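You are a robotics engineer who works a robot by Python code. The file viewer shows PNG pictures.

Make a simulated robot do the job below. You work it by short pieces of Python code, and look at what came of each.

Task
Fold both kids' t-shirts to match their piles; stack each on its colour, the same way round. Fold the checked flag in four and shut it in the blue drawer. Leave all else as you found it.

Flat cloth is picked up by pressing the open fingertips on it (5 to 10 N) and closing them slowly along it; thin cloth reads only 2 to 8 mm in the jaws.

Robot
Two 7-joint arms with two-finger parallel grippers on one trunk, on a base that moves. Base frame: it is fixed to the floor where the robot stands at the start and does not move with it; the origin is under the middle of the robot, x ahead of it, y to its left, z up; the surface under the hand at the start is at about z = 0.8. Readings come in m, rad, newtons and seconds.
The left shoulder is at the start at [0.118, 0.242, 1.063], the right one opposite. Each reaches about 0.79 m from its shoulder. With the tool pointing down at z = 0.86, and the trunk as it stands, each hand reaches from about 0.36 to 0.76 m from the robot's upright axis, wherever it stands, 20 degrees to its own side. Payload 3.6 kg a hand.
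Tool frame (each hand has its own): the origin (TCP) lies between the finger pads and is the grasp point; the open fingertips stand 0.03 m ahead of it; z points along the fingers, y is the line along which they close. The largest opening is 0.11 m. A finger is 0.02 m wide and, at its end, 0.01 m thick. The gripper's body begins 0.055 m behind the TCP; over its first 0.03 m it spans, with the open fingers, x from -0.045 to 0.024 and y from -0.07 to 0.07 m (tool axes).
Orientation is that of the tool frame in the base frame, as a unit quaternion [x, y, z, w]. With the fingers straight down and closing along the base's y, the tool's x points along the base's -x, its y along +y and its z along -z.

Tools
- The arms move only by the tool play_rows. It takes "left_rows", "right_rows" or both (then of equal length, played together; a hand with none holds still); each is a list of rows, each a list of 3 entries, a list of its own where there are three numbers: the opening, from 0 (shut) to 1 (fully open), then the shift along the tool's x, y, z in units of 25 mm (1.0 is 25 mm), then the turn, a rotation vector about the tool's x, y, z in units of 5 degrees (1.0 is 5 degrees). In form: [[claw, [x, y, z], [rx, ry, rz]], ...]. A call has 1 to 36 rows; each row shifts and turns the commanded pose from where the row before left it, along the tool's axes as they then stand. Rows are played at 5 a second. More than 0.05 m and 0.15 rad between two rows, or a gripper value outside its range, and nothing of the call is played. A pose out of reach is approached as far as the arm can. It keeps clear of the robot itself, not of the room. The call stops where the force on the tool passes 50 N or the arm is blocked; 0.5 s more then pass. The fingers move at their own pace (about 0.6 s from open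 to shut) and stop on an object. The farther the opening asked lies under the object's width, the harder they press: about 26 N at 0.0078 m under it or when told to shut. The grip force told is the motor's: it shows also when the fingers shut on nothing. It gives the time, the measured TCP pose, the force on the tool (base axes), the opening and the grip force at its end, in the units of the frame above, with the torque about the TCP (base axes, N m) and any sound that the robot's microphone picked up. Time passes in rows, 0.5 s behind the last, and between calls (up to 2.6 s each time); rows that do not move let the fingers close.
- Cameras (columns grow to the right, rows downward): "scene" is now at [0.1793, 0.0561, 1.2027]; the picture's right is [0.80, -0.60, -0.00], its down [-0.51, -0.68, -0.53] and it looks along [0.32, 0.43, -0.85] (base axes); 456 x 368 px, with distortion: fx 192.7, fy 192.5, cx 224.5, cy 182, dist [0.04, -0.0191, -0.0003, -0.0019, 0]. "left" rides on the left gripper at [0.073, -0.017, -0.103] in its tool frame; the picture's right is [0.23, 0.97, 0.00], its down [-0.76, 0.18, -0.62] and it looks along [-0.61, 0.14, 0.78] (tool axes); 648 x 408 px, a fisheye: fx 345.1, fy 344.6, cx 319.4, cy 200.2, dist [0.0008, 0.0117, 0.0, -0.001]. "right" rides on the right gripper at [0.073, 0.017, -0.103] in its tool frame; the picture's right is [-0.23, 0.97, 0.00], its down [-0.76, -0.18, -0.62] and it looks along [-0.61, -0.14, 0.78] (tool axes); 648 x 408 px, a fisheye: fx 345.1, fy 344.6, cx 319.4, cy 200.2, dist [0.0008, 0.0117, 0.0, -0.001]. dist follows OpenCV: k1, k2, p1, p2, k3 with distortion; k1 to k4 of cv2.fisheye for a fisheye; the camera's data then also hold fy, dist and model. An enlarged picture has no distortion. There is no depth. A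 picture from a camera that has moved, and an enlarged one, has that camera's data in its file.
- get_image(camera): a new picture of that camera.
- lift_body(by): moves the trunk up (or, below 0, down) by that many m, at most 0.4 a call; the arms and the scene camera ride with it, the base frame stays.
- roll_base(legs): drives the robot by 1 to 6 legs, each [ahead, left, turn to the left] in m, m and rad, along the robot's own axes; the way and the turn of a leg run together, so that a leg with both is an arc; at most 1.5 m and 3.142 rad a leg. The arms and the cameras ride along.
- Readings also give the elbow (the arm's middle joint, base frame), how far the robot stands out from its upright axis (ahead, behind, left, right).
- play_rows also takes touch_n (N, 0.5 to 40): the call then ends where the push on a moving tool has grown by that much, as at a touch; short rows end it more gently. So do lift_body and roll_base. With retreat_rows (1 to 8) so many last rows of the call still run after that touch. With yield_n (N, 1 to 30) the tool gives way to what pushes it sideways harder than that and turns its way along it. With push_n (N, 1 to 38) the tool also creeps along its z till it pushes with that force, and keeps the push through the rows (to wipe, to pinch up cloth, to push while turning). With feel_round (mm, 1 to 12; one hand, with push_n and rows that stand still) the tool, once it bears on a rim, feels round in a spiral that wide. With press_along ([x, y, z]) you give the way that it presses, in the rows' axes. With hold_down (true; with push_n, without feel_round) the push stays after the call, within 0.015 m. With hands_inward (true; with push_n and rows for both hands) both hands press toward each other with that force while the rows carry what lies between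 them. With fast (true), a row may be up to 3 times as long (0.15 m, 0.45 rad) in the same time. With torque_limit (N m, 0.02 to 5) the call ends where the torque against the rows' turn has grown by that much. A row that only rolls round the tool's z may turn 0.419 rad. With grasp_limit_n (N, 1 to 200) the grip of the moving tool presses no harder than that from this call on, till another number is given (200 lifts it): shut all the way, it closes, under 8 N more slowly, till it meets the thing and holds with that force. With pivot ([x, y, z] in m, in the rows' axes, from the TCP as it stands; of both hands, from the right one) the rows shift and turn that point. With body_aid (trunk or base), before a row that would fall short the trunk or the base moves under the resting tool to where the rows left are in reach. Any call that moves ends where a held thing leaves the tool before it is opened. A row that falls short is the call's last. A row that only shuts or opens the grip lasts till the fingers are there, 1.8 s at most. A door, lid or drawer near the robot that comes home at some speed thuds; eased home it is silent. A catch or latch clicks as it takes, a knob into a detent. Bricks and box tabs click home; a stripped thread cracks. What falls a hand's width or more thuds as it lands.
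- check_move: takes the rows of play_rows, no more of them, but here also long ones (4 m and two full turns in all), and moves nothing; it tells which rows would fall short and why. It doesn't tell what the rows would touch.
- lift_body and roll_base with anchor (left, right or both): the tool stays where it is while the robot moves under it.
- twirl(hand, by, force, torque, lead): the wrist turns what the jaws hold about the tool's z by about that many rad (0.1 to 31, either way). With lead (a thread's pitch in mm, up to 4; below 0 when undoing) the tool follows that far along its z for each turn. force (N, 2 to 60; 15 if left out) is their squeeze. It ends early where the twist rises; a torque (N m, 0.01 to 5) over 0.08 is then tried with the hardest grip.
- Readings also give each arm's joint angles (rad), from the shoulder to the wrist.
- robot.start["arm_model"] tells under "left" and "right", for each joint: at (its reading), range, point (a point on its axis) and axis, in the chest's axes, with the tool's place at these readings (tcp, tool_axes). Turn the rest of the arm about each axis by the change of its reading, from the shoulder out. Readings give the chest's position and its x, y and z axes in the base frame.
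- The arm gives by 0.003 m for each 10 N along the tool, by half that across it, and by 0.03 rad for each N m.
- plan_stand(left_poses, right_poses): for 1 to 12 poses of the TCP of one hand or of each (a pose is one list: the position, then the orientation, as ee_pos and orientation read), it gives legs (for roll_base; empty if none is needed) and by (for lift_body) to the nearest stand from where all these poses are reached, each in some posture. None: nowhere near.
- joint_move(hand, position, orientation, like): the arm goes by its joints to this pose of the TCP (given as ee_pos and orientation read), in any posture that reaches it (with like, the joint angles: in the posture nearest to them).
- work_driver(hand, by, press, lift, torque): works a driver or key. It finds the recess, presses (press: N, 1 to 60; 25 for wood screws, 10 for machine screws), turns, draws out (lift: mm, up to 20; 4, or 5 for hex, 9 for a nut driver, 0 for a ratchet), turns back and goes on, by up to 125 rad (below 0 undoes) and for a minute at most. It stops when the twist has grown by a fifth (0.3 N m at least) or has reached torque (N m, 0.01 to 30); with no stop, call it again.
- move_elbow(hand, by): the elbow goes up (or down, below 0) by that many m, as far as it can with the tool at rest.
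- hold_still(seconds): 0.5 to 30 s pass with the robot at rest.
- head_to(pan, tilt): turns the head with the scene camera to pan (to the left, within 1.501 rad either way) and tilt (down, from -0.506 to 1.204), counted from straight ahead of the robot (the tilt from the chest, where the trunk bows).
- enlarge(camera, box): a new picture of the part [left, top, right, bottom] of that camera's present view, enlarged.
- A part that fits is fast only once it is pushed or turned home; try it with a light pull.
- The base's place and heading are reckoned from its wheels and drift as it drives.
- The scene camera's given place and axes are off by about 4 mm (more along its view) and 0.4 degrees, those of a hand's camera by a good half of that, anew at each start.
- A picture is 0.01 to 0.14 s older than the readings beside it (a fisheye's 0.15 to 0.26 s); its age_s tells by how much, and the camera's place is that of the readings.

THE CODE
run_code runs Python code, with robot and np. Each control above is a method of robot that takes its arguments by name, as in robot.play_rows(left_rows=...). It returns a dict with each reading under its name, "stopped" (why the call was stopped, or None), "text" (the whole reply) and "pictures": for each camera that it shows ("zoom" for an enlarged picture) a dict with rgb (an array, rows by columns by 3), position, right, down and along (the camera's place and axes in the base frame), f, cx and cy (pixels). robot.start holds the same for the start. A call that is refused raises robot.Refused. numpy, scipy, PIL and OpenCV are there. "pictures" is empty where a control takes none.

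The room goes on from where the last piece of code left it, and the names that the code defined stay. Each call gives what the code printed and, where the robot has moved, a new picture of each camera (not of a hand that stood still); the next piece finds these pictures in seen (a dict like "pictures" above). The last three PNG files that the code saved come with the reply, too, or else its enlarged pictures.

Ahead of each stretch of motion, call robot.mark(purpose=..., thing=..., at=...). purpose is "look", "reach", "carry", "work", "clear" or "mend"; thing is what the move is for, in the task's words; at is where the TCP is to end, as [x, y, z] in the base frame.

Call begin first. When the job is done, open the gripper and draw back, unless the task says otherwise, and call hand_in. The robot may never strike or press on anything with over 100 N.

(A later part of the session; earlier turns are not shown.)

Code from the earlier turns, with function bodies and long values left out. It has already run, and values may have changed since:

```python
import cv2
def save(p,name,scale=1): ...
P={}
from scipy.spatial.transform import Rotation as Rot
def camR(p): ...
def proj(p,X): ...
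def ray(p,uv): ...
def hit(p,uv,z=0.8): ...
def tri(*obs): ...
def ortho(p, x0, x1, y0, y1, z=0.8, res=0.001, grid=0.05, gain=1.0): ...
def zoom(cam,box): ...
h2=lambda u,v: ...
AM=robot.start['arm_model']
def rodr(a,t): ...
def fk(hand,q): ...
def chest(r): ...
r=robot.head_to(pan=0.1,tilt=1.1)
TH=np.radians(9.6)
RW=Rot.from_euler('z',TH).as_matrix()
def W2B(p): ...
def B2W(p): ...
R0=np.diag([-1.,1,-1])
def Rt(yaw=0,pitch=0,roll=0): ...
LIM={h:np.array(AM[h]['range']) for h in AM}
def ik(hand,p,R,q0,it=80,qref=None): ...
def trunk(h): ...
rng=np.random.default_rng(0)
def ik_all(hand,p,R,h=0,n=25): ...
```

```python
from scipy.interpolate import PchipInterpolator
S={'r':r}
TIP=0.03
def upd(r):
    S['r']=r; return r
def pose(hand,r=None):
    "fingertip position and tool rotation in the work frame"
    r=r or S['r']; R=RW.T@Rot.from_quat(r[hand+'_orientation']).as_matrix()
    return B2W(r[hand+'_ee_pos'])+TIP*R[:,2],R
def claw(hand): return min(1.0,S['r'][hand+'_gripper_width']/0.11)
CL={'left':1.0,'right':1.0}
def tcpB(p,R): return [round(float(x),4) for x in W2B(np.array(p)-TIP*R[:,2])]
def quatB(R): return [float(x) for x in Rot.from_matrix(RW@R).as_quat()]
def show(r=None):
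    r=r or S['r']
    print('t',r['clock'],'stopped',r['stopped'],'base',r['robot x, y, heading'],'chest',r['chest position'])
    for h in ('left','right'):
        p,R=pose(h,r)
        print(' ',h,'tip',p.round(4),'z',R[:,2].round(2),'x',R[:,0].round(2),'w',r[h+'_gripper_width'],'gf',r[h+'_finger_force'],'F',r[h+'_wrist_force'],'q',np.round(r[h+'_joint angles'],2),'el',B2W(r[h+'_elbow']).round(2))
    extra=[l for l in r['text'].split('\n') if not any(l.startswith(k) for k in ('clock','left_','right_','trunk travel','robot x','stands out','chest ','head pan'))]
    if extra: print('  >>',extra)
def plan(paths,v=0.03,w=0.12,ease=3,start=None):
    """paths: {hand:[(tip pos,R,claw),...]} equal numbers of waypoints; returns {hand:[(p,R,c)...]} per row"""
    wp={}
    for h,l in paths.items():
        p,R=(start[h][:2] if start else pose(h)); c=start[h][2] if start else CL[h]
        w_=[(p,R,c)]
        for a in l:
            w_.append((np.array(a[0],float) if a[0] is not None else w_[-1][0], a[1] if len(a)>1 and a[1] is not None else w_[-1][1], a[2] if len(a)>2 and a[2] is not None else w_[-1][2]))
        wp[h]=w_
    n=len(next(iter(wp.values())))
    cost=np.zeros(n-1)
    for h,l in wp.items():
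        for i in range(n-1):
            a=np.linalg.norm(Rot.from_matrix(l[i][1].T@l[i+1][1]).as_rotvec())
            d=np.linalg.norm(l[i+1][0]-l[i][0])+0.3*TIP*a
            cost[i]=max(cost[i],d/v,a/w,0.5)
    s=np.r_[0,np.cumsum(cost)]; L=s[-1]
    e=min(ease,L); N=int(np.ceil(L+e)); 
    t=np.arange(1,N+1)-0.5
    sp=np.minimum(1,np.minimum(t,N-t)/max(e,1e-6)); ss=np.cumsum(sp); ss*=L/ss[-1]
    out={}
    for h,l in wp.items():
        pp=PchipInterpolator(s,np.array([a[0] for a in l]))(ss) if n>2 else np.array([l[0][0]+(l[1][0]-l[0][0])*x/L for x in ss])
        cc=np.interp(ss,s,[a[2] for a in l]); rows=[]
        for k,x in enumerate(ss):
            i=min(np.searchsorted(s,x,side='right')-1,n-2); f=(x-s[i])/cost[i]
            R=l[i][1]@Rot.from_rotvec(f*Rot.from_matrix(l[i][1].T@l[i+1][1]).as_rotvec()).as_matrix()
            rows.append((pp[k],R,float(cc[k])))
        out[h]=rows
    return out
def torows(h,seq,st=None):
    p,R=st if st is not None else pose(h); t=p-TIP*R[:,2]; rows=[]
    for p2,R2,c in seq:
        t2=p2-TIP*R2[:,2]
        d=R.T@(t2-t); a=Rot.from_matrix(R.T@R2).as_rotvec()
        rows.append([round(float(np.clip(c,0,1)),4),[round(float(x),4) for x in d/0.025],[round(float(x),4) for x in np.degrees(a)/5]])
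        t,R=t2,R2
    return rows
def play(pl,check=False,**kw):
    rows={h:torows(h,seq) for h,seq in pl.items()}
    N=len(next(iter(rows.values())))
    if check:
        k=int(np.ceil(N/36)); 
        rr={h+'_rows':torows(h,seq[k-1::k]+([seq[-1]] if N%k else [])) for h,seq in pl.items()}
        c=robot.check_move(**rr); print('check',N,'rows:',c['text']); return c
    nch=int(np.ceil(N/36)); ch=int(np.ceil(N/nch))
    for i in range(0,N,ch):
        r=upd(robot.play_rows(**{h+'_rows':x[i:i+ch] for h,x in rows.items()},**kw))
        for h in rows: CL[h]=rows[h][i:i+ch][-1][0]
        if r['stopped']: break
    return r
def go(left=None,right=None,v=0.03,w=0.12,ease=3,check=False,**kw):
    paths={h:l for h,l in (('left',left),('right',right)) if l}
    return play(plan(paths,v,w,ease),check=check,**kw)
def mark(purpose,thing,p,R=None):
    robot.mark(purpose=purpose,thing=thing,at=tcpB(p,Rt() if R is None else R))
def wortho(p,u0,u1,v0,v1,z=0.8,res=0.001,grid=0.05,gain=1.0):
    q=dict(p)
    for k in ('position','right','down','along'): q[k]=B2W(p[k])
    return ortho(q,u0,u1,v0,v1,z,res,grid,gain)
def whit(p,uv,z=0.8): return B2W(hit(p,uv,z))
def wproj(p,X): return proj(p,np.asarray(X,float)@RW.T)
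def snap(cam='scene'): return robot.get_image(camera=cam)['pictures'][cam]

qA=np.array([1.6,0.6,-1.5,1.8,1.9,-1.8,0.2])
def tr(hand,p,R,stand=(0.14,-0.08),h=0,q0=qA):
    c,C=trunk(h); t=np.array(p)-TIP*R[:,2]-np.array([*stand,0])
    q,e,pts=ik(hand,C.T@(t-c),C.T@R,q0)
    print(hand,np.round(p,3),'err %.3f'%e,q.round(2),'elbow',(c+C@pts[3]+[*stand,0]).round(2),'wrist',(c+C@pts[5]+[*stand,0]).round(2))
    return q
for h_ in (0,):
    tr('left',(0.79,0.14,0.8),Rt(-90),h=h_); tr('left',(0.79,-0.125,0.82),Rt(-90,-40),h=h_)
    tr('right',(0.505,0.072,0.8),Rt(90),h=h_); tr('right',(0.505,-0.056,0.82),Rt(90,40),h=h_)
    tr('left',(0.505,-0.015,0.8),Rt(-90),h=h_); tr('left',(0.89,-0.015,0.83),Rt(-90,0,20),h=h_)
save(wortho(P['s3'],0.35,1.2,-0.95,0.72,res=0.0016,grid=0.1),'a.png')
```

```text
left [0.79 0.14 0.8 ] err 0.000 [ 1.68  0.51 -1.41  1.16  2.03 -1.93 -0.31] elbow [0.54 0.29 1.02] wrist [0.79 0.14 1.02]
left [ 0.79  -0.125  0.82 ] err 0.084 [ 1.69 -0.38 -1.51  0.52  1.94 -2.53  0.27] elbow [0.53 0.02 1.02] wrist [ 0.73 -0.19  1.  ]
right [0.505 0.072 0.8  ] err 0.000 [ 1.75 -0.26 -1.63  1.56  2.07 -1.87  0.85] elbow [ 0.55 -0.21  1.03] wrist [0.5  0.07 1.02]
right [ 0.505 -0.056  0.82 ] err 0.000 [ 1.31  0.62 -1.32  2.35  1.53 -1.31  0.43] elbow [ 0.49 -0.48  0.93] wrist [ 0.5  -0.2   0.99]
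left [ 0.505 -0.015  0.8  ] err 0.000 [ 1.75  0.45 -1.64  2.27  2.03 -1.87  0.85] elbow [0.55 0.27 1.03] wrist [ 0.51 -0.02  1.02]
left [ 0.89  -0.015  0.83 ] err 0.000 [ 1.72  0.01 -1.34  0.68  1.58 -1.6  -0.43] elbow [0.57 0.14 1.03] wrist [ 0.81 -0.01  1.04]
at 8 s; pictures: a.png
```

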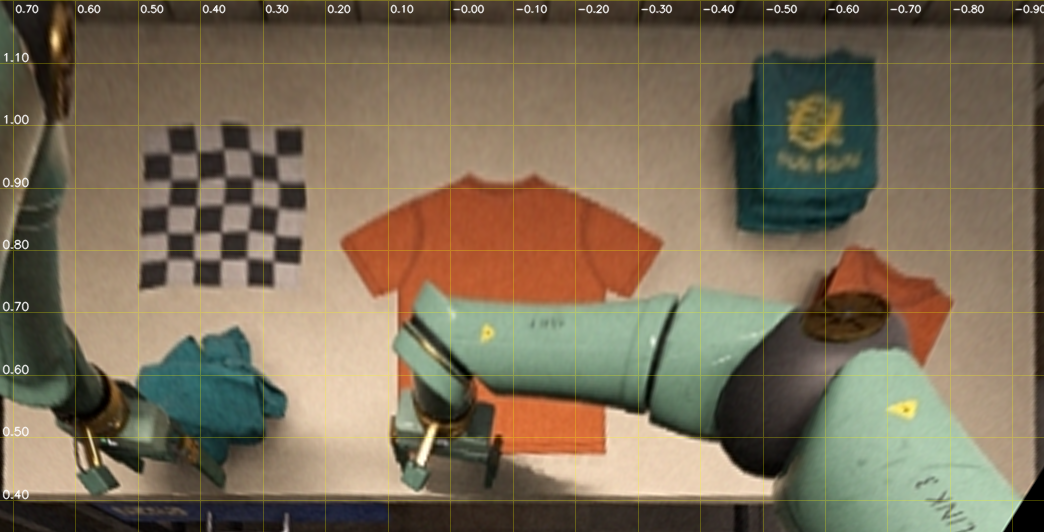

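```python
def segd(a,b,c,d):
    t=np.linspace(0,1,9)[:,None]; A=a+(b-a)*t; B=c+(d-c)*t
    return np.sqrt(((A[:,None]-B[None])**2).sum(-1)).min()
def body(hand,p,R,st,q0=qA):
    u0,v0,hd,h=st; c,C=trunk(h); Z=Rot.from_euler('z',hd,degrees=True).as_matrix()
    c=np.array([u0,v0,0])+Z@c; C=Z@C
    t=np.array(p)-TIP*R[:,2]
    q,e,pts=ik(hand,C.T@(t-c),C.T@R,q0,it=40)
    X=pts@C.T+c
    caps=[(X[1],X[3],0.06),(X[3],X[5],0.05),(X[5],t-0.09*R[:,2],0.05),(t-0.08*R[:,2]-0.05*R[:,1],t-0.08*R[:,2]+0.05*R[:,1],0.035),(t+R@[0.073,0,-0.103],t+R@[0.04,0,-0.14],0.025)]
    ch=min(segd(a,b,c+C@[0.02,-0.08,-0.05],c+C@[0.02,0.08,-0.05])-r_-0.11 for a,b,r_ in caps[1:])
    mg=min((q-LIM[hand][:,0]).min(),(LIM[hand][:,1]-q).min())
    reach=np.linalg.norm(X[5]-X[1])
    return dict(q=q,e=e,caps=caps,ch=ch,mg=mg,reach=reach,X=X)
def pair(L,Rr,st):
    a=body('left',*L,st); b=body('right',*Rr,st)
    cl=min(segd(x[0],x[1],y[0],y[1])-x[2]-y[2] for x in a['caps'] for y in b['caps'])
    return a,b,cl
res=[]
for asg in ('rfar','lfar'):
  for hd in (-40,-20,0,15,30):
    for v0 in np.arange(-0.25,0.3,0.05):
        st=(0.14 if hd==0 else 0.12,v0,hd,0.0); worst=[]
        for (vf,tf),(vn,tn) in (((0.14,0),(0.072,0)),((-0.125,35),(-0.056,25))):
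            if asg=='rfar': a,b,cl=pair(((0.505,vn,0.8),Rt(-90,-tn)),((0.79,vf,0.8),Rt(90,tf)),st)
            else: a,b,cl=pair(((0.79,vf,0.8),Rt(-90,-tf)),((0.505,vn,0.8),Rt(90,tn)),st)
            worst.append([max(a['e'],b['e']),-cl,-min(a['ch'],b['ch']),max(a['reach'],b['reach']),-min(a['mg'],b['mg'])])
        w_=np.max(worst,0); res.append((asg,hd,round(v0,2),w_))
res.sort(key=lambda x:x[3][0]*3+max(0,x[3][1]+0.03)+max(0,x[3][2]+0.02)+max(0,x[3][3]-0.58))
for x in res[:12]: print(x)
```

```text
('rfar', 30, np.float64(-0.15), array([ 0.025, -0.039, -0.086,  0.601, -0.02 ]))
('rfar', 0, np.float64(0.05), array([ 0.024, -0.016, -0.09 ,  0.601, -0.02 ]))
('rfar', 15, np.float64(-0.05), array([ 0.029, -0.012, -0.096,  0.601, -0.02 ]))
('rfar', 30, np.float64(-0.1), array([ 0.049, -0.076, -0.076,  0.595, -0.02 ]))
('lfar', 0, np.float64(-0.15), array([ 0.034,  0.009, -0.095,  0.6  , -0.02 ]))
('lfar', -40, np.float64(0.1), array([ 0.049, -0.028, -0.085,  0.601, -0.02 ]))
('rfar', 0, np.float64(-0.0), array([ 0.052, -0.048, -0.09 ,  0.598, -0.02 ]))
('rfar', 30, np.float64(-0.2), array([ 0.057, -0.054, -0.103,  0.601, -0.02 ]))
('lfar', -20, np.float64(-0.0), array([ 0.055, -0.012, -0.091,  0.601, -0.02 ]))
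('lfar', 0, np.float64(-0.1), array([ 0.062, -0.027, -0.095,  0.597, -0.02 ]))
('rfar', 15, np.float64(-0.0), array([ 0.053, -0.006, -0.093,  0.603, -0.02 ]))
('lfar', -40, np.float64(0.15), array([ 0.075, -0.051, -0.095,  0.601, -0.02 ]))
at 8 s; pictures: none, as the robot has not moved
```

```python
save(zoom('scene',[180,140,250,195]),'a.png',2)
P['z_cr']=zoom('scene',[80,125,160,190]);save(P['z_cr'],'b.png',2)
save(zoom('right',[100,120,280,290]),'c.png',1)
```

```text
at 8 s; pictures: a.png, b.png, c.png
```

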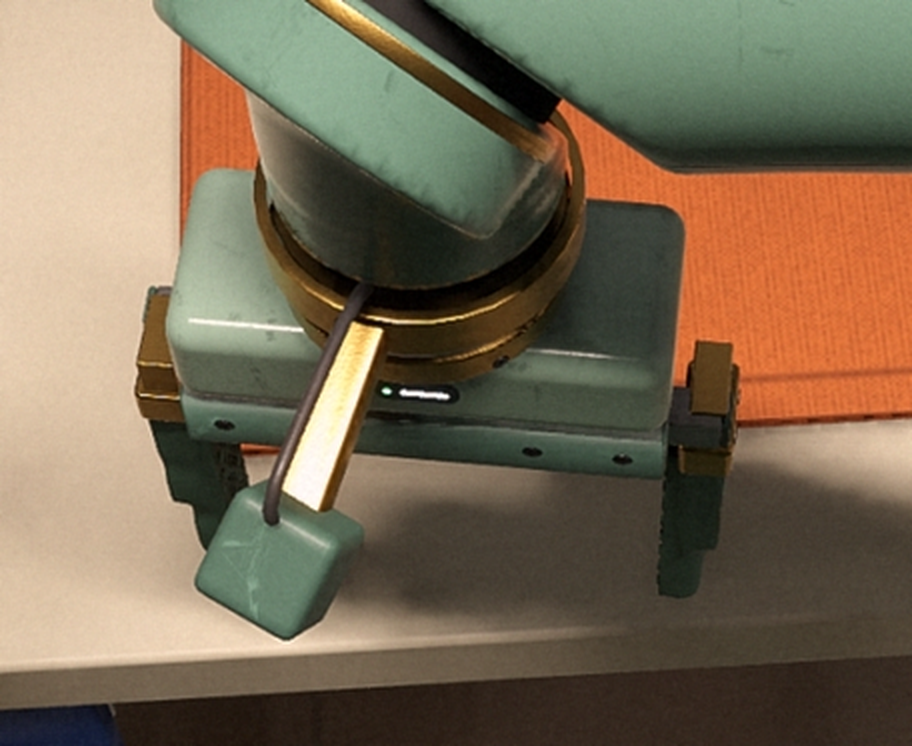

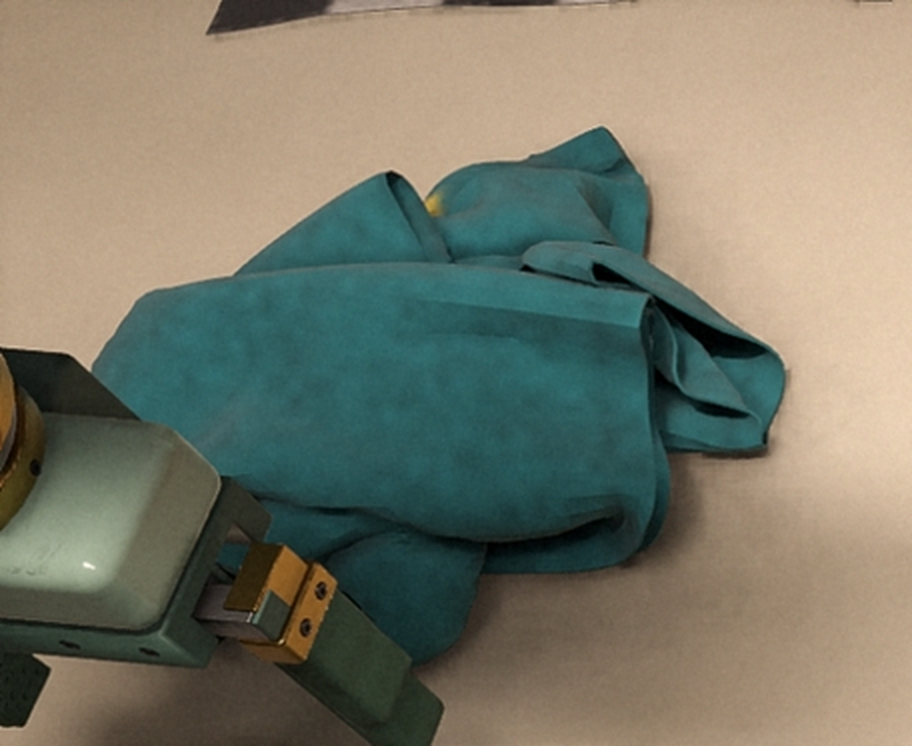

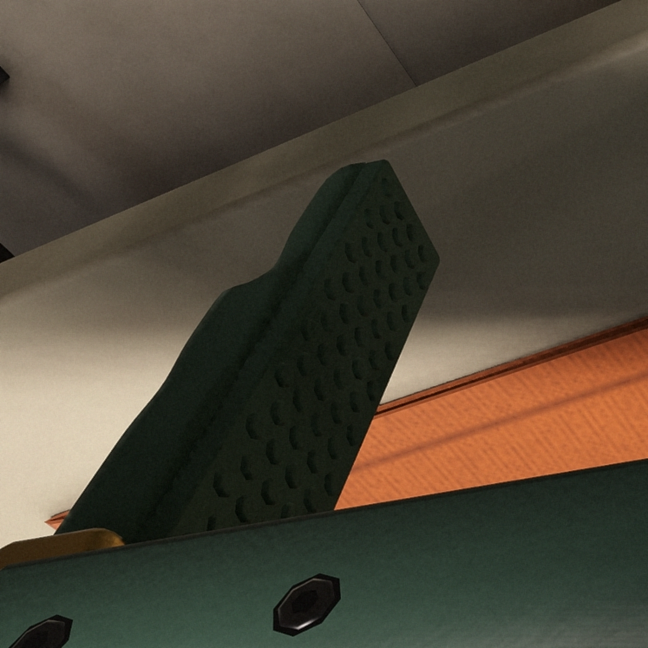

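```python
def Rf(lean_u=0,lean_v=0,yaw=0):
    "vertical tool with yaw, then fingers leaned toward +u, then the whole turned about u so that fingers lean toward +v"
    return Rot.from_euler('x',lean_v,degrees=True).as_matrix()@Rot.from_euler('y',-lean_u,degrees=True).as_matrix()@Rt(yaw)
print(Rf(20,0)[:,2],Rf(0,20)[:,2])
res=[]
for asg in ('rfar','lfar'):
 for h_ in (0,):
  for hd in (-20,0,20):
   for pf in (0,15,25):
    for v0 in np.arange(-0.25,0.2,0.05):
        st=(0.14 if hd==0 else 0.125,v0,hd,h_); worst=[]
        for (vf,tf),(vn,tn) in (((0.14,0),(0.062,0)),((-0.125,30),(-0.05,30))):
            F=((0.80,vf,0.8),Rf(pf,tf)); Nn=((0.495,vn,0.8),Rf(0,tn))
            a,b,cl=pair(Nn,F,st) if asg=='rfar' else pair(F,Nn,st)
            worst.append([max(a['e'],b['e']),-cl,-min(a['ch'],b['ch']),max(a['reach'],b['reach']),-min(a['mg'],b['mg'])])
        w_=np.max(worst,0); res.append((asg,hd,pf,round(float(v0),2),w_))
res.sort(key=lambda x:x[4][0]*3+max(0,x[4][1]+0.03)+max(0,x[4][2]+0.02)+max(0,x[4][3]-0.58))
for x in res[:14]: print(x)
```

```text
[ 0.342  0.    -0.94 ] [ 0.     0.342 -0.94 ]
('rfar', 20, 25, -0.1, array([ 0.   , -0.057, -0.064,  0.581, -0.02 ]))
('lfar', -20, 25, -0.0, array([ 0.001, -0.065, -0.056,  0.573, -0.02 ]))
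('lfar', 0, 25, -0.1, array([ 0.   , -0.029, -0.068,  0.587, -0.038]))
('lfar', -20, 15, -0.0, array([ 0.001, -0.036, -0.056,  0.601, -0.02 ]))
('rfar', 0, 25, -0.0, array([ 0.006, -0.026, -0.06 ,  0.587, -0.02 ]))
('rfar', 20, 15, -0.1, array([ 0.001, -0.022, -0.064,  0.603, -0.02 ]))
('lfar', -20, 25, 0.05, array([ 0.007, -0.025, -0.057,  0.602, -0.02 ]))
('rfar', 0, 25, 0.05, array([ 0.019, -0.04 , -0.06 ,  0.562, -0.02 ]))
('rfar', 20, 25, -0.15, array([ 0.015, -0.027, -0.076,  0.602, -0.02 ]))
('rfar', 0, 15, 0.05, array([ 0.019, -0.027, -0.06 ,  0.59 , -0.02 ]))
('lfar', 0, 15, -0.1, array([ 0.02 , -0.026, -0.068,  0.594, -0.02 ]))
('rfar', 0, 15, -0.0, array([ 0.024, -0.036, -0.06 ,  0.592, -0.02 ]))
('lfar', 0, 25, -0.15, array([ 0.03 , -0.047, -0.068,  0.557, -0.02 ]))
('lfar', 0, 15, -0.15, array([ 0.03 , -0.033, -0.068,  0.588, -0.02 ]))
at 8 s; pictures: none, as the robot has not moved
```

```python
upd(r)
pl,Rl=pose('left'); pr,Rr=pose('right')
mark('reach','orange t-shirt (ready posture)',pl+[0,0,0.2])
r=go(left=[(pl+[0.0,-0.03,0.2],None,0.45)],right=[(pr+[0,-0.15,0.2],None,0.45)],v=0.04)
show()
c,C=chest(r)
tg={}
for h,sg in (('right',-1),('left',1)):
    p=np.array([0.40,0.33*sg,1.18]); q,e,pts=ik(h,C.T@(p-c),C.T@R0,[1.5,0.7,-1.4,2.0,2.0,-1.9,1.5]); print(h,q,e,c+C@pts[3])
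    tg[h]=(p,q)
```

```text
t 10.2 stopped None base [-0.0008, 0.0019, 0.002] chest [0.0206, -0.0001, 1.3181]
  left tip [0.418 0.357 1.065] z [ 0.    0.01 -1.  ] x [-0.99  0.16 -0.  ] w 0.051 gf 0.1 F [0.6, -0.1, -0.1] q [ 2.04 -0.32  2.12  2.06  1.04  1.22  1.24] el [0.35 0.11 1.43]
  right tip [ 0.409 -0.151  1.054] z [-0.01  0.   -1.  ] x [-0.99  0.17  0.01] w 0.0513 gf 0.0 F [-0.1, 0.1, -0.2] q [ 1.69  0.44 -1.78  1.78 -2.05  1.65 -2.31] el [ 0.27 -0.4   1.33]
  >> ["left joints allow a turn about the tool's z of: [4.712, -1.92]", "right joints allow a turn about the tool's z of: [5.76, -0.698]"]
right [ 1.665  1.179 -1.442  1.998  2.383 -2.123  1.555] 1.7162473849845205e-06 [ 0.185 -0.519  1.326]
left [ 1.664  1.181 -1.441  1.997  2.383 -2.123  1.553] 1.7527765117733724e-06 [0.185 0.519 1.326]
at 10 s; pictures: scene, right, left
```

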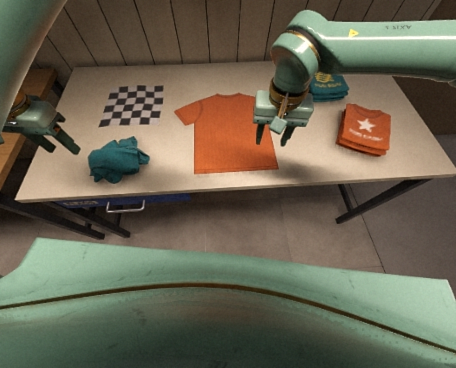

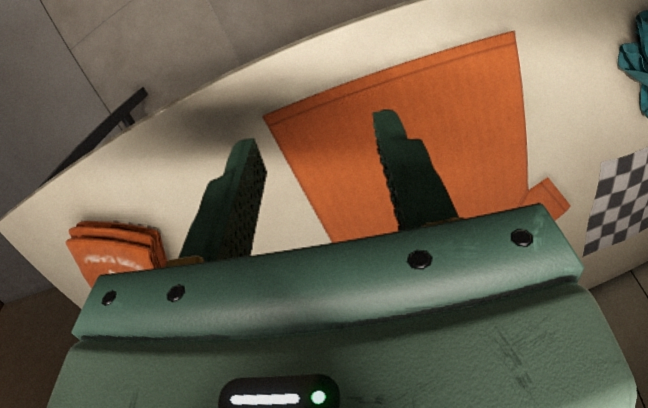

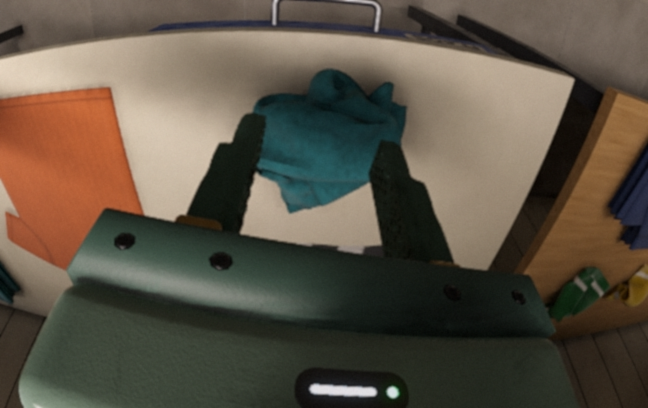

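```python
P['s4']=seen['scene']; P['r4']=seen['right']; P['l4']=seen['left']
P['z_or2']=zoom('scene',[325,95,405,165])
for h in ('right','left'):
    p,q=tg[h]
    robot.mark(purpose='reach',thing='orange t-shirt (ready posture)',at=[float(x) for x in p])
    try:
        r=upd(robot.joint_move(hand=h,position=[float(x) for x in p],orientation=[0,1,0,0],like=[float(x) for x in q])); show()
    except robot.Refused as e: print('refused',h,e)
save(P['z_or2'],'a.png',2)
```

```text
t 15.4 stopped None base [-0.0008, 0.0019, 0.002] chest [0.0207, -0.0001, 1.3183]
  left tip [0.417 0.356 1.064] z [ 0.    0.01 -1.  ] x [-0.99  0.16 -0.  ] w 0.051 gf 0.1 F [0.4, -0.2, -0.1] q [ 2.04 -0.32  2.12  2.06  1.05  1.21  1.24] el [0.35 0.11 1.43]
  right tip [ 0.339 -0.392  1.15 ] z [-0.  0. -1.] x [-0.99  0.17  0.  ] w 0.0513 gf 0.0 F [0.2, 0.3, -0.2] q [ 1.66  1.18 -1.44  2.    2.39 -2.12  1.56] el [ 0.1  -0.54  1.33]
t 23.9 stopped None base [-0.0008, 0.0019, 0.002] chest [0.0207, -0.0, 1.3172]
  left tip [0.45  0.259 1.15 ] z [ 0.  0. -1.] x [-0.99  0.17  0.  ] w 0.051 gf 0.1 F [0.5, -0.1, -0.1] q [ 1.67  1.18 -1.45  2.    2.39 -2.12  1.56] el [0.27 0.48 1.33]
  right tip [ 0.34  -0.392  1.149] z [-0.  0. -1.] x [-0.99  0.17  0.  ] w 0.0513 gf 0.1 F [0.0, -0.2, -0.6] q [ 1.67  1.18 -1.44  2.    2.39 -2.13  1.56] el [ 0.1  -0.54  1.33]
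at 24 s; pictures: scene, right, left, a.png
```

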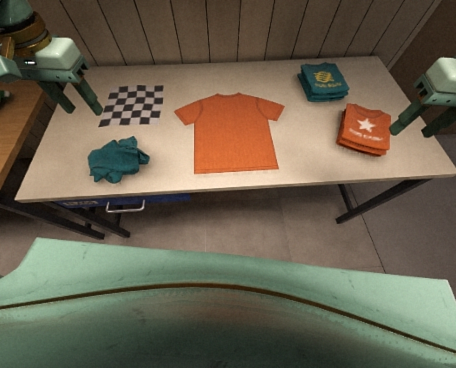

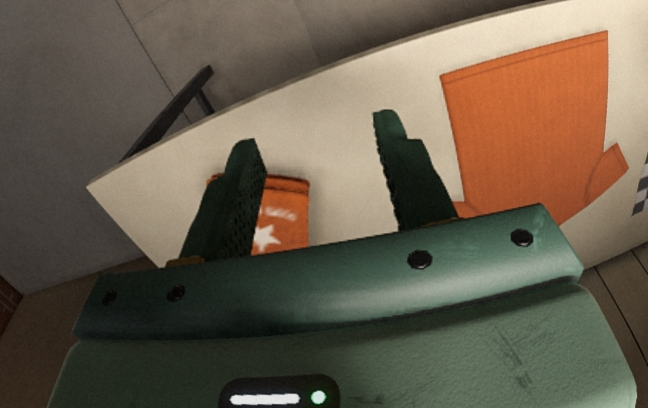

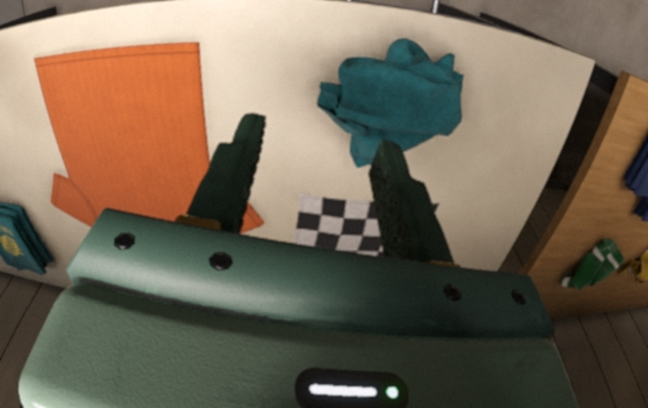

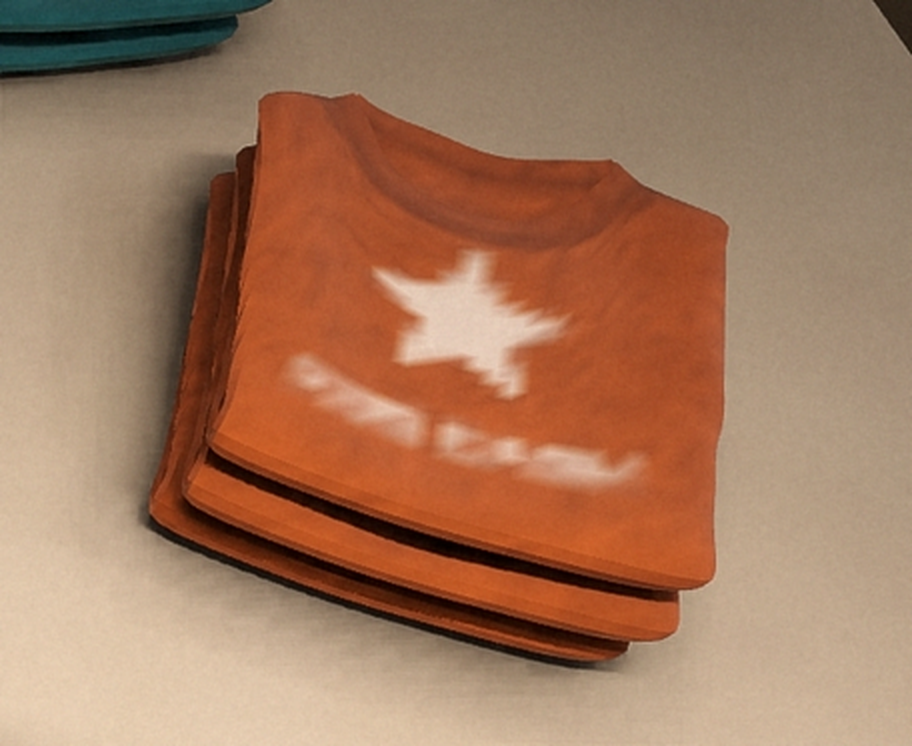

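```python
P['s5']=seen['scene']; P['r5']=seen['right']; P['l5']=seen['left']
P['z_teal2']=zoom('scene',[285,50,361,112]); P['z_sh2']=zoom('scene',[165,80,295,185]); P['z_flag']=zoom('scene',[90,70,176,140]); P['z_dr']=zoom('scene',[50,170,200,250])
def baseW(r=None):
    x,y,a=(r or S['r'])['robot x, y, heading']; w=B2W([x,y,0]); return np.array([w[0],w[1],np.degrees(a-TH)])
def leg_to(u,v,hd=0):
    x,y,a=S['r']['robot x, y, heading']; t=W2B([u,v,0]); th=np.radians(hd)+TH-a
    d=Rot.from_euler('z',-(a+th/2)).as_matrix()@(t-[x,y,0])/np.sinc(th/2/np.pi)
    return [round(float(d[0]),4),round(float(d[1]),4),round(float(th),4)]
mark('reach','orange t-shirt',(0.8,0.14,0.8))
r=upd(robot.roll_base(legs=[leg_to(0.14,-0.082)])); show(); print(baseW(), r['stands out'])
P['s6']=snap()
save(wortho(P['s6'],0.35,1.2,-0.95,0.72,res=0.0016,grid=0.1),'a.png')
```

```text
t 26.2 stopped None base [0.1544, -0.0586, 0.166] chest [0.1687, -0.0552, 1.3175]
  left tip [0.538 0.246 1.15 ] z [ 0.  0. -1.] x [-1.  0. -0.] w 0.051 gf 0.1 F [0.5, -0.2, -0.2] q [ 1.67  1.18 -1.45  2.    2.39 -2.12  1.56] el [0.33 0.44 1.33]
  right tip [ 0.536 -0.414  1.15 ] z [-0.  0. -1.] x [-1.    0.01  0.  ] w 0.0513 gf 0.0 F [-0.1, 0.2, -0.3] q [ 1.67  1.18 -1.44  2.    2.39 -2.13  1.56] el [ 0.32 -0.6   1.33]
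[ 0.142 -0.084 -0.089] [0.45, 0.31, 0.59, 0.59]
at 26 s; pictures: scene, right, left, a.png
```

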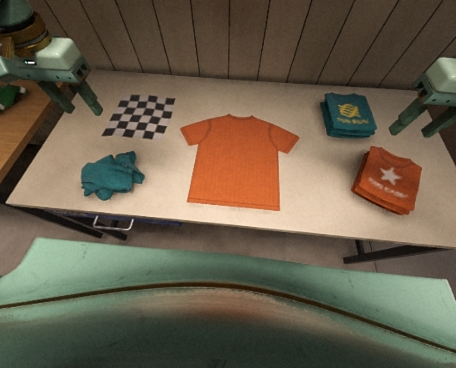

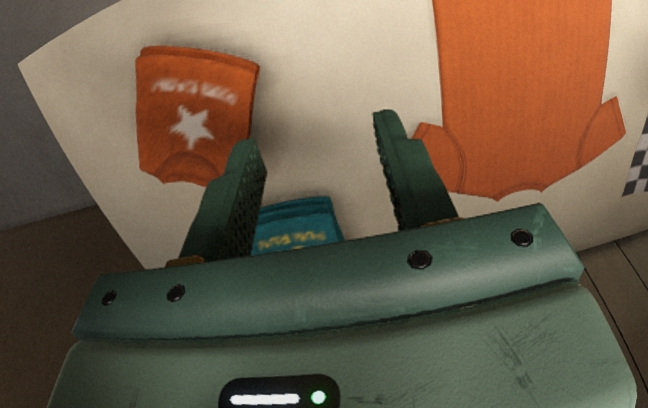

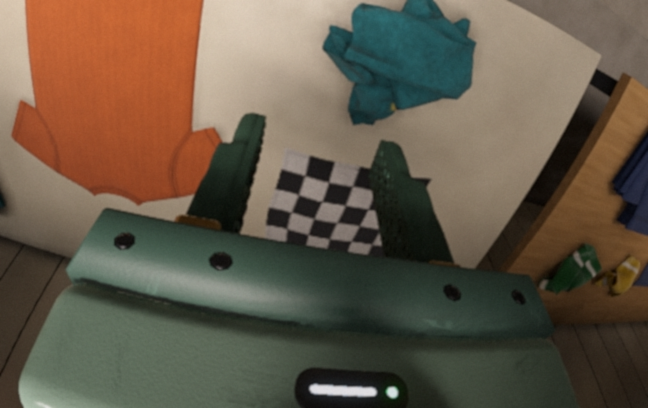

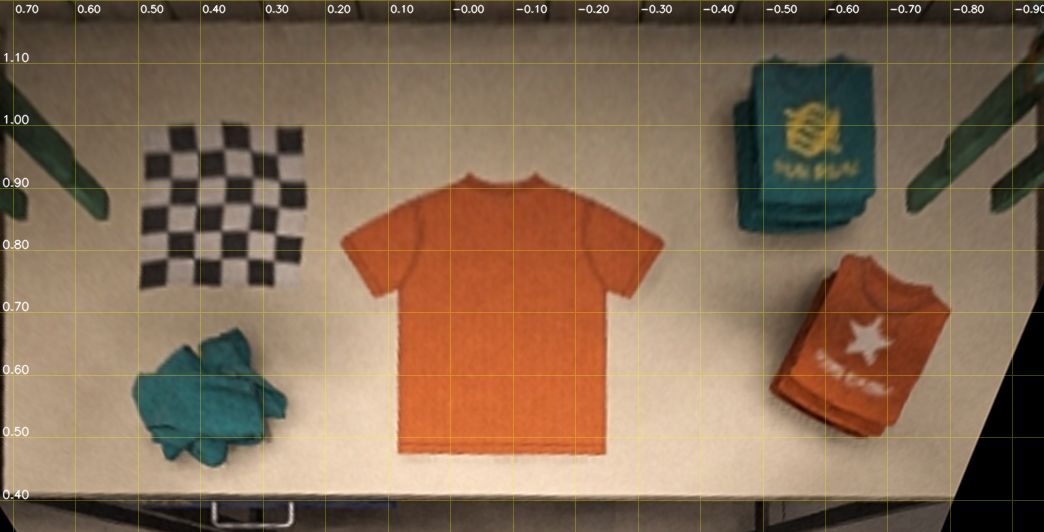

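```python
P['r6']=seen['right']; P['l6']=seen['left']
def zbox(cam,pts,p=None,m=4):
    p=p or snap(cam); uv=wproj(p,np.array(pts,float)); H,W_=p['rgb'].shape[:2]
    b=[max(0,uv[:,0].min()-m),max(0,uv[:,1].min()-m),min(W_,uv[:,0].max()+m),min(H,uv[:,1].max()+m)]
    return zoom(cam,b)
def zarea(u0,u1,v0,v1,z=0.8,cam='scene'):
    return zbox(cam,[(u,v,z) for u in (u0,u1) for v in (v0,v1)])
P['z6sh']=zarea(0.44,0.96,-0.38,0.21)
save(wortho(P['z6sh'],0.44,0.96,-0.38,0.21,z=0.801,res=0.0006),'a.png')
P['z6or']=zarea(0.46,0.8,-0.8,-0.48,0.85)
save(wortho(P['z6or'],0.46,0.8,-0.8,-0.48,z=0.855,res=0.0005),'b.png')
save(wortho(P['r6'],0.46,0.8,-0.8,-0.48,z=0.855,res=0.0005,gain=1.4),'c.png')
```

```text
at 26 s; pictures: a.png, b.png, c.png
```

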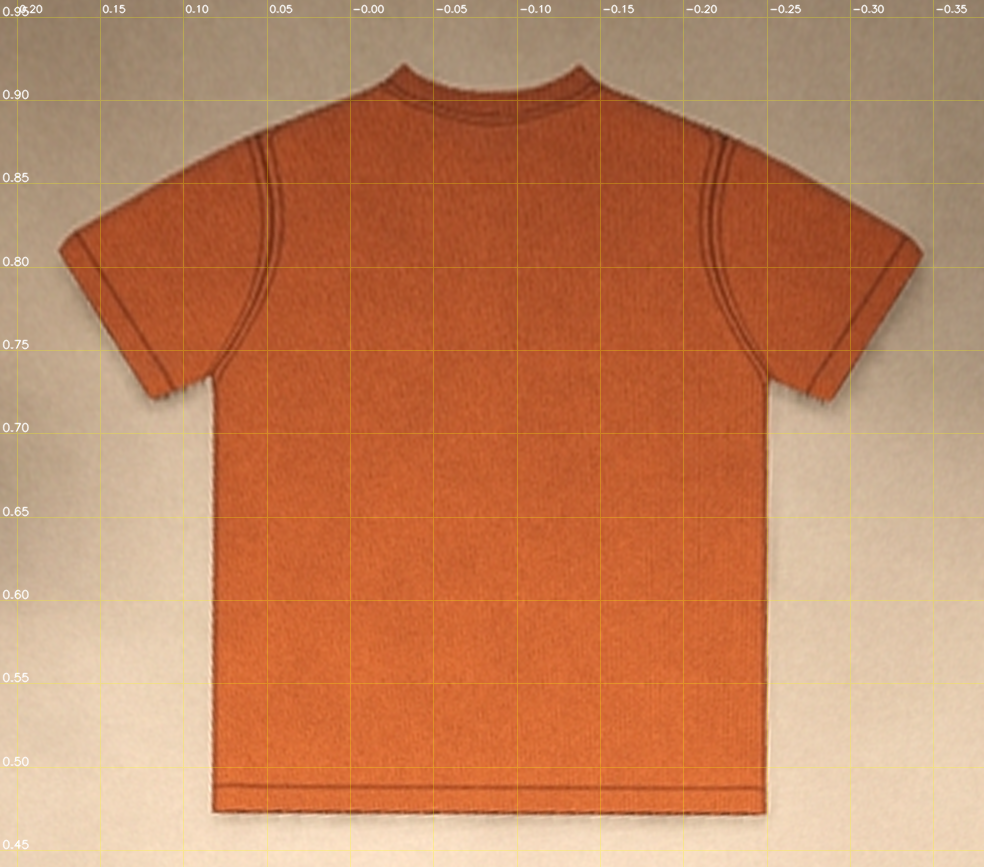

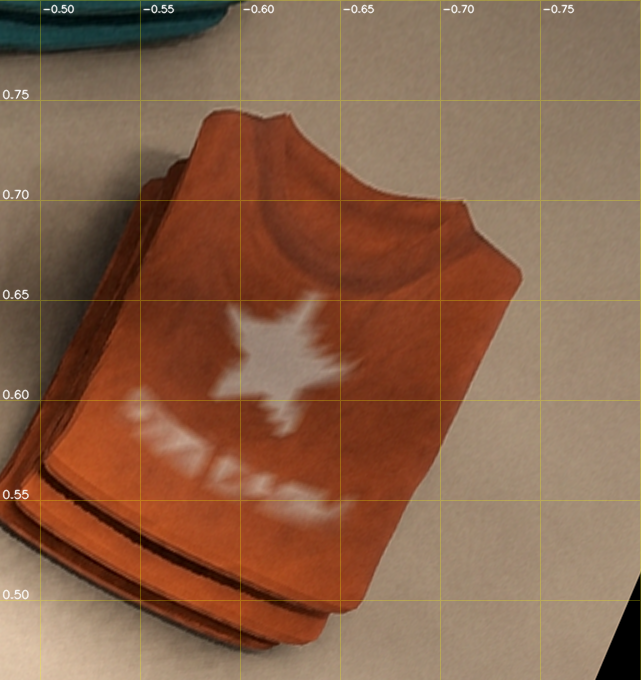

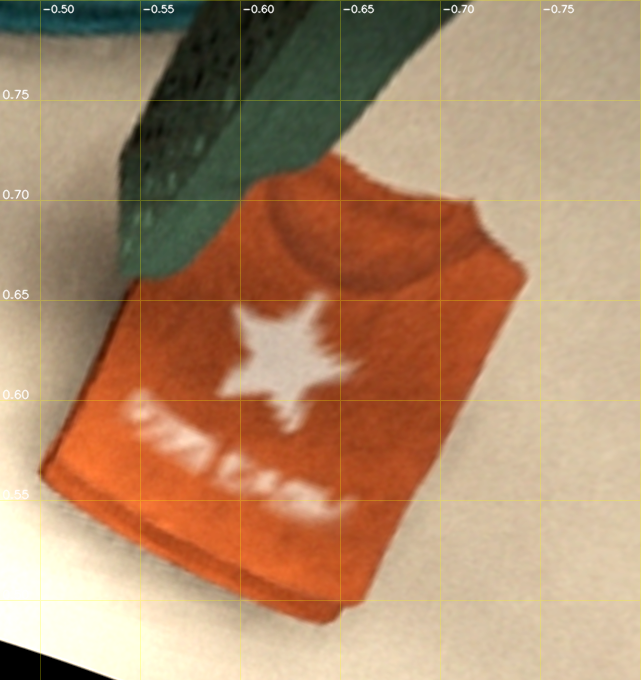

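```python
mark('reach','orange t-shirt',(0.538,0.246,0.90))
r=upd(robot.lift_body(by=-0.255)); show(); print(r['stands out'],r['chest axes'])
def chestW(r=None):
    c,C=chest(r or S['r']); return B2W(c),RW.T@C
def sim(pl,every=3,verbose=True):
    "follow a plan with my own IK from the present joints; prints worst numbers"
    c,C=chestW(); qs={h:np.array(S['r'][h+'_joint angles']) for h in ('left','right')}
    N=len(next(iter(pl.values()))); W_=dict(e=0,cl=1,ch=1,mg=9,reach=0)
    for k in list(range(0,N,every))+[N-1]:
        B={}
        for h in qs:
            p,R=pl[h][k][:2] if h in pl else pose(h)
            t=p-TIP*R[:,2]; q,e,pts=ik(h,C.T@(t-c),C.T@R,qs[h],it=30); qs[h]=q; X=pts@C.T+c
            B[h]=[(X[1],X[3],0.06),(X[3],X[5],0.05),(X[5],t-0.09*R[:,2],0.05),(t-0.08*R[:,2]-0.05*R[:,1],t-0.08*R[:,2]+0.05*R[:,1],0.035),(t+R@[0.073,0,-0.103],t+R@[0.04,0,-0.14],0.025)]
            W_['e']=max(W_['e'],e); W_['mg']=min(W_['mg'],(q-LIM[h][:,0]).min(),(LIM[h][:,1]-q).min()); W_['reach']=max(W_['reach'],np.linalg.norm(X[5]-X[1]))
        W_['cl']=min(W_['cl'],min(segd(x[0],x[1],y[0],y[1])-x[2]-y[2] for x in B['left'] for y in B['right']))
    if verbose: print({k:round(float(v),3) for k,v in W_.items()},{h:q.round(2) for h,q in qs.items()})
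    return W_
op=0.045/0.11
Lp=[((0.72,0.17,0.88),Rf(15),op),((0.805,0.138,0.83),Rf(22),op),((0.805,0.138,0.80),Rf(22)),((0.805,0.0,0.89),Rf(22,15)),((0.805,-0.115,0.82),Rf(22,28))]
Rp=[((0.5,-0.1,0.88),Rf(),op),((0.49,0.075,0.83),Rf(),op),((0.49,0.075,0.80),Rf()),((0.49,0.0,0.845),Rf(0,15)),((0.49,-0.048,0.815),Rf(0,30))]
pl=plan({'left':Lp,'right':Rp}); sim(pl); play(pl,check=True);
```

```text
t 30.0 stopped None base [0.1544, -0.0587, 0.166] chest [0.2482, -0.0425, 1.0655]
  left tip [0.539 0.246 0.895] z [ 0.  0. -1.] x [-1.  0.  0.] w 0.051 gf 0.1 F [-0.1, 0.1, -0.3] q [ 1.75  1.37 -1.24  2.3   2.47 -2.18  1.7 ] el [0.35 0.46 1.06]
  right tip [ 0.537 -0.415  0.895] z [-0.  0. -1.] x [-1.    0.01  0.  ] w 0.0513 gf 0.0 F [0.2, 0.0, -0.3] q [ 1.74  1.36 -1.24  2.3   2.47 -2.18  1.71] el [ 0.35 -0.63  1.06]
[0.46, 0.31, 0.61, 0.61] [[0.9478, 0.1572, -0.2774], [-0.1636, 0.9865, 0.0], [0.2736, 0.0454, 0.9608]]
{'e': 0.005, 'cl': 0.029, 'ch': 1.0, 'mg': 0.02, 'reach': 0.592} {'left': array([ 1.72, -0.38, -1.57,  0.58,  1.55, -2.03,  1.54]), 'right': array([ 1.3 ,  0.43, -1.27,  2.32,  1.65, -1.7 ,  2.26])}
check 31 rows: every row is in reach
at 30 s; pictures: scene, right, left
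```

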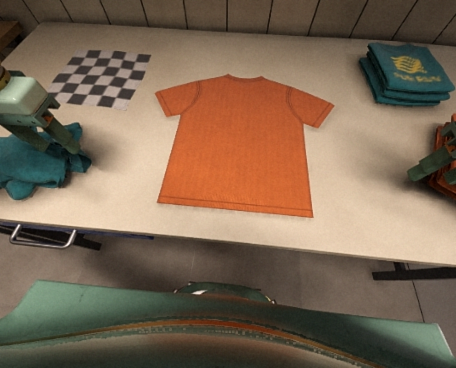

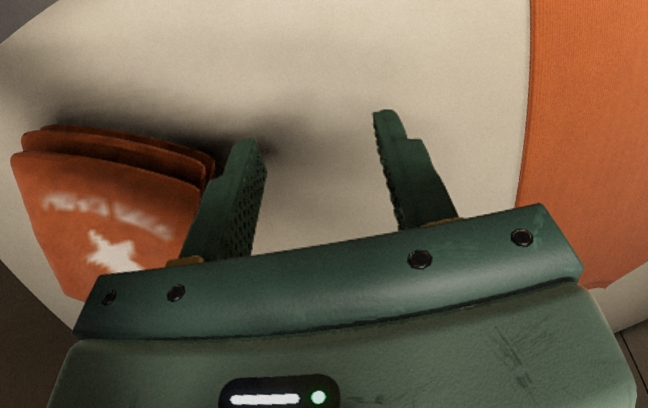

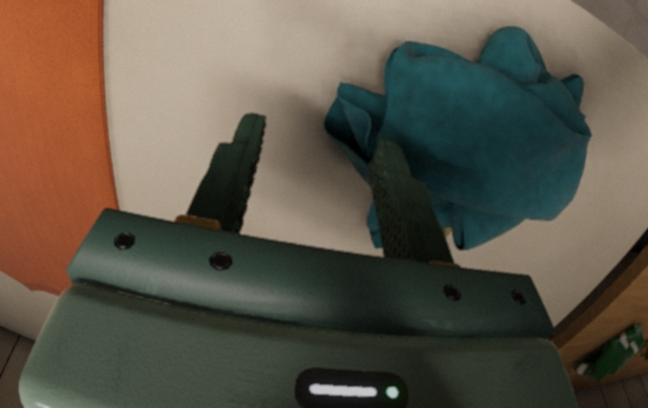

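```python
P['s7']=seen['scene']
print('waist ray',[whit(P['s7'],(225,282),z).round(3) for z in (0.95,0.85,0.8,0.7)])
mark('reach','orange t-shirt, left sleeve and hem corner',(0.812,0.142,0.80),Rf(24))
r=go(left=[((0.70,0.19,0.885),Rf(12),0.4),((0.806,0.142,0.818),Rf(24),0.036/0.11)],
     right=[((0.50,-0.04,0.875),Rf(),0.35),((0.489,0.058,0.818),Rf(),0.03/0.11)],v=0.04)
show()
def handview(h,half=0.07,z=0.802,name=None,c=None,res=0.0003):
    p,R=pose(h); c=p if c is None else c
    im=snap(h); o=wortho(im,c[0]-half,c[0]+half,c[1]-half,c[1]+half,z=z,res=res,grid=0.02,gain=1.5)
    w=S['r'][h+'_gripper_width']/2
    for s_ in (-1,1):
        pts=[p+R@[a,s_*b,0] for a,b in ((-0.01,w),(0.01,w),(0.01,w+0.01),(-0.01,w+0.01))]
        pts=[q+R[:,2]*(z-q[2])/R[2,2] for q in pts]
        cv2.polylines(o,[np.array([[(c[1]+half-q[1])/res,(c[0]+half-q[0])/res] for q in pts]).round().astype(np.int32)],True,(0,255,255),1)
    if name: save(o,name)
    return o
save(np.hstack([handview('left')[:466,:466],handview('right')[:466,:466]]),'a.png')
```

```text
waist ray [array([ 0.339, -0.078,  0.95 ]), array([ 0.338, -0.078,  0.85 ]), array([ 0.338, -0.079,  0.8  ]), array([ 0.337, -0.079,  0.7  ])]
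t 33.6 stopped None base [0.1544, -0.0587, 0.166] chest [0.2496, -0.042, 1.0631]
  left tip [0.805 0.142 0.817] z [ 0.41  0.   -0.91] x [-0.91  0.   -0.41] w 0.0378 gf 0.0 F [0.4, 0.3, 0.0] q [ 1.5   0.69 -1.18  1.61  1.53 -1.75  1.37] el [0.5  0.34 0.98]
  right tip [0.488 0.059 0.816] z [-0.01  0.   -1.  ] x [-1.   -0.    0.01] w 0.0303 gf 0.1 F [0.1, 0.1, 0.0] q [ 1.77 -0.24 -1.58  1.66  2.13 -1.94  2.52] el [ 0.55 -0.22  1.03]
  >> ["left joints allow a turn about the tool's z of: [4.363, -1.571]", "right joints allow a turn about the tool's z of: [1.047, -5.934]"]
at 34 s; pictures: scene, right, left, a.png
```

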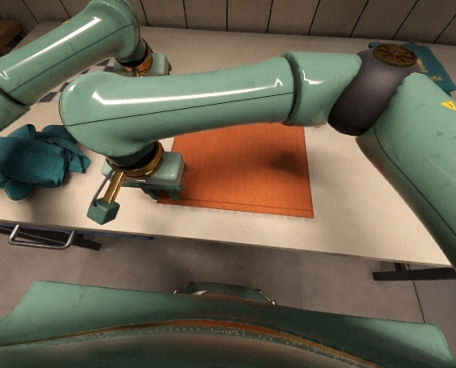

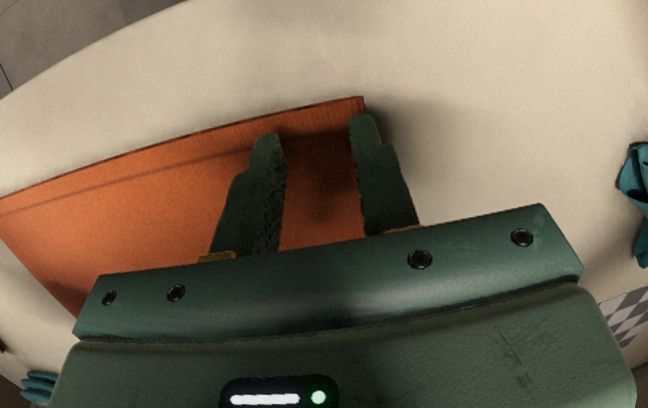

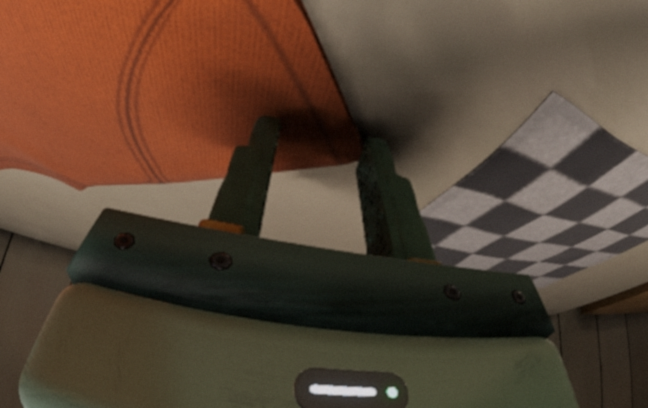

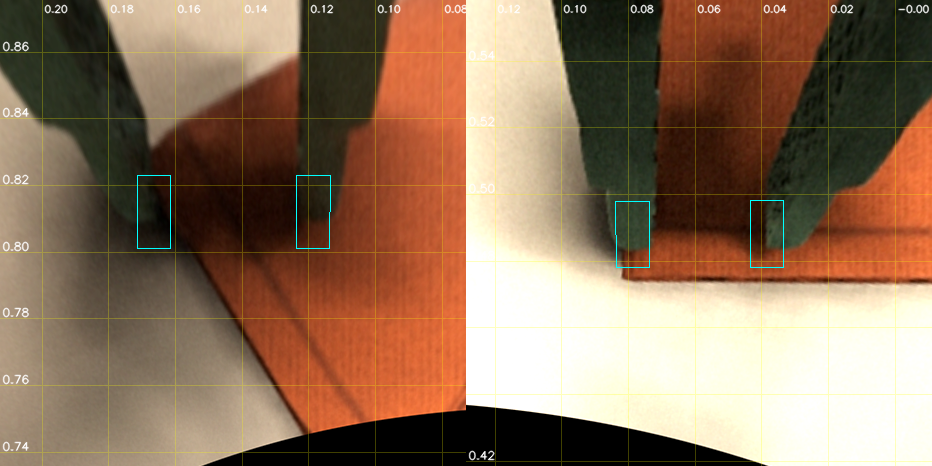

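```python
def still(hands,n,claws=None,**kw):
    rows={h+'_rows':[[CL[h] if claws is None else claws[h],[0,0,0],[0,0,0]] for _ in range(n)] for h in hands}
    return upd(robot.play_rows(**rows,**kw))
mark('reach','orange t-shirt, left sleeve and hem corner',(0.812,0.134,0.80),Rf(24))
pl=plan({'left':[((0.809,0.134,0.814),Rf(24))],'right':[((0.489,0.058,0.812),Rf())]},v=0.005,ease=0)
for h in pl: pl[h]+= [pl[h][-1]]*6
r=play(pl,push_n=6)
show()
save(np.hstack([handview('left')[:466,:466],handview('right')[:466,:466]]),'a.png')
```

```text
t 35.4 stopped None base [0.1544, -0.0587, 0.166] chest [0.2484, -0.0426, 1.0631]
  left tip [0.812 0.134 0.811] z [ 0.41 -0.01 -0.91] x [-0.91  0.   -0.41] w 0.0348 gf 0.1 F [-0.6, 0.7, 6.5] q [ 1.49  0.66 -1.18  1.57  1.5  -1.72  1.35] el [0.51 0.33 0.98]
  right tip [0.489 0.058 0.799] z [ 0.  0. -1.] x [-1.    0.01 -0.  ] w 0.0303 gf 0.0 F [0.5, -0.1, 8.0] q [ 1.74 -0.24 -1.6   1.66  2.07 -1.92  2.51] el [ 0.55 -0.23  1.02]
  >> ["left joints allow a turn about the tool's z of: [4.363, -1.571]", "right joints allow a turn about the tool's z of: [0.873, -5.934]"]
at 35 s; pictures: scene, right, left, a.png
```

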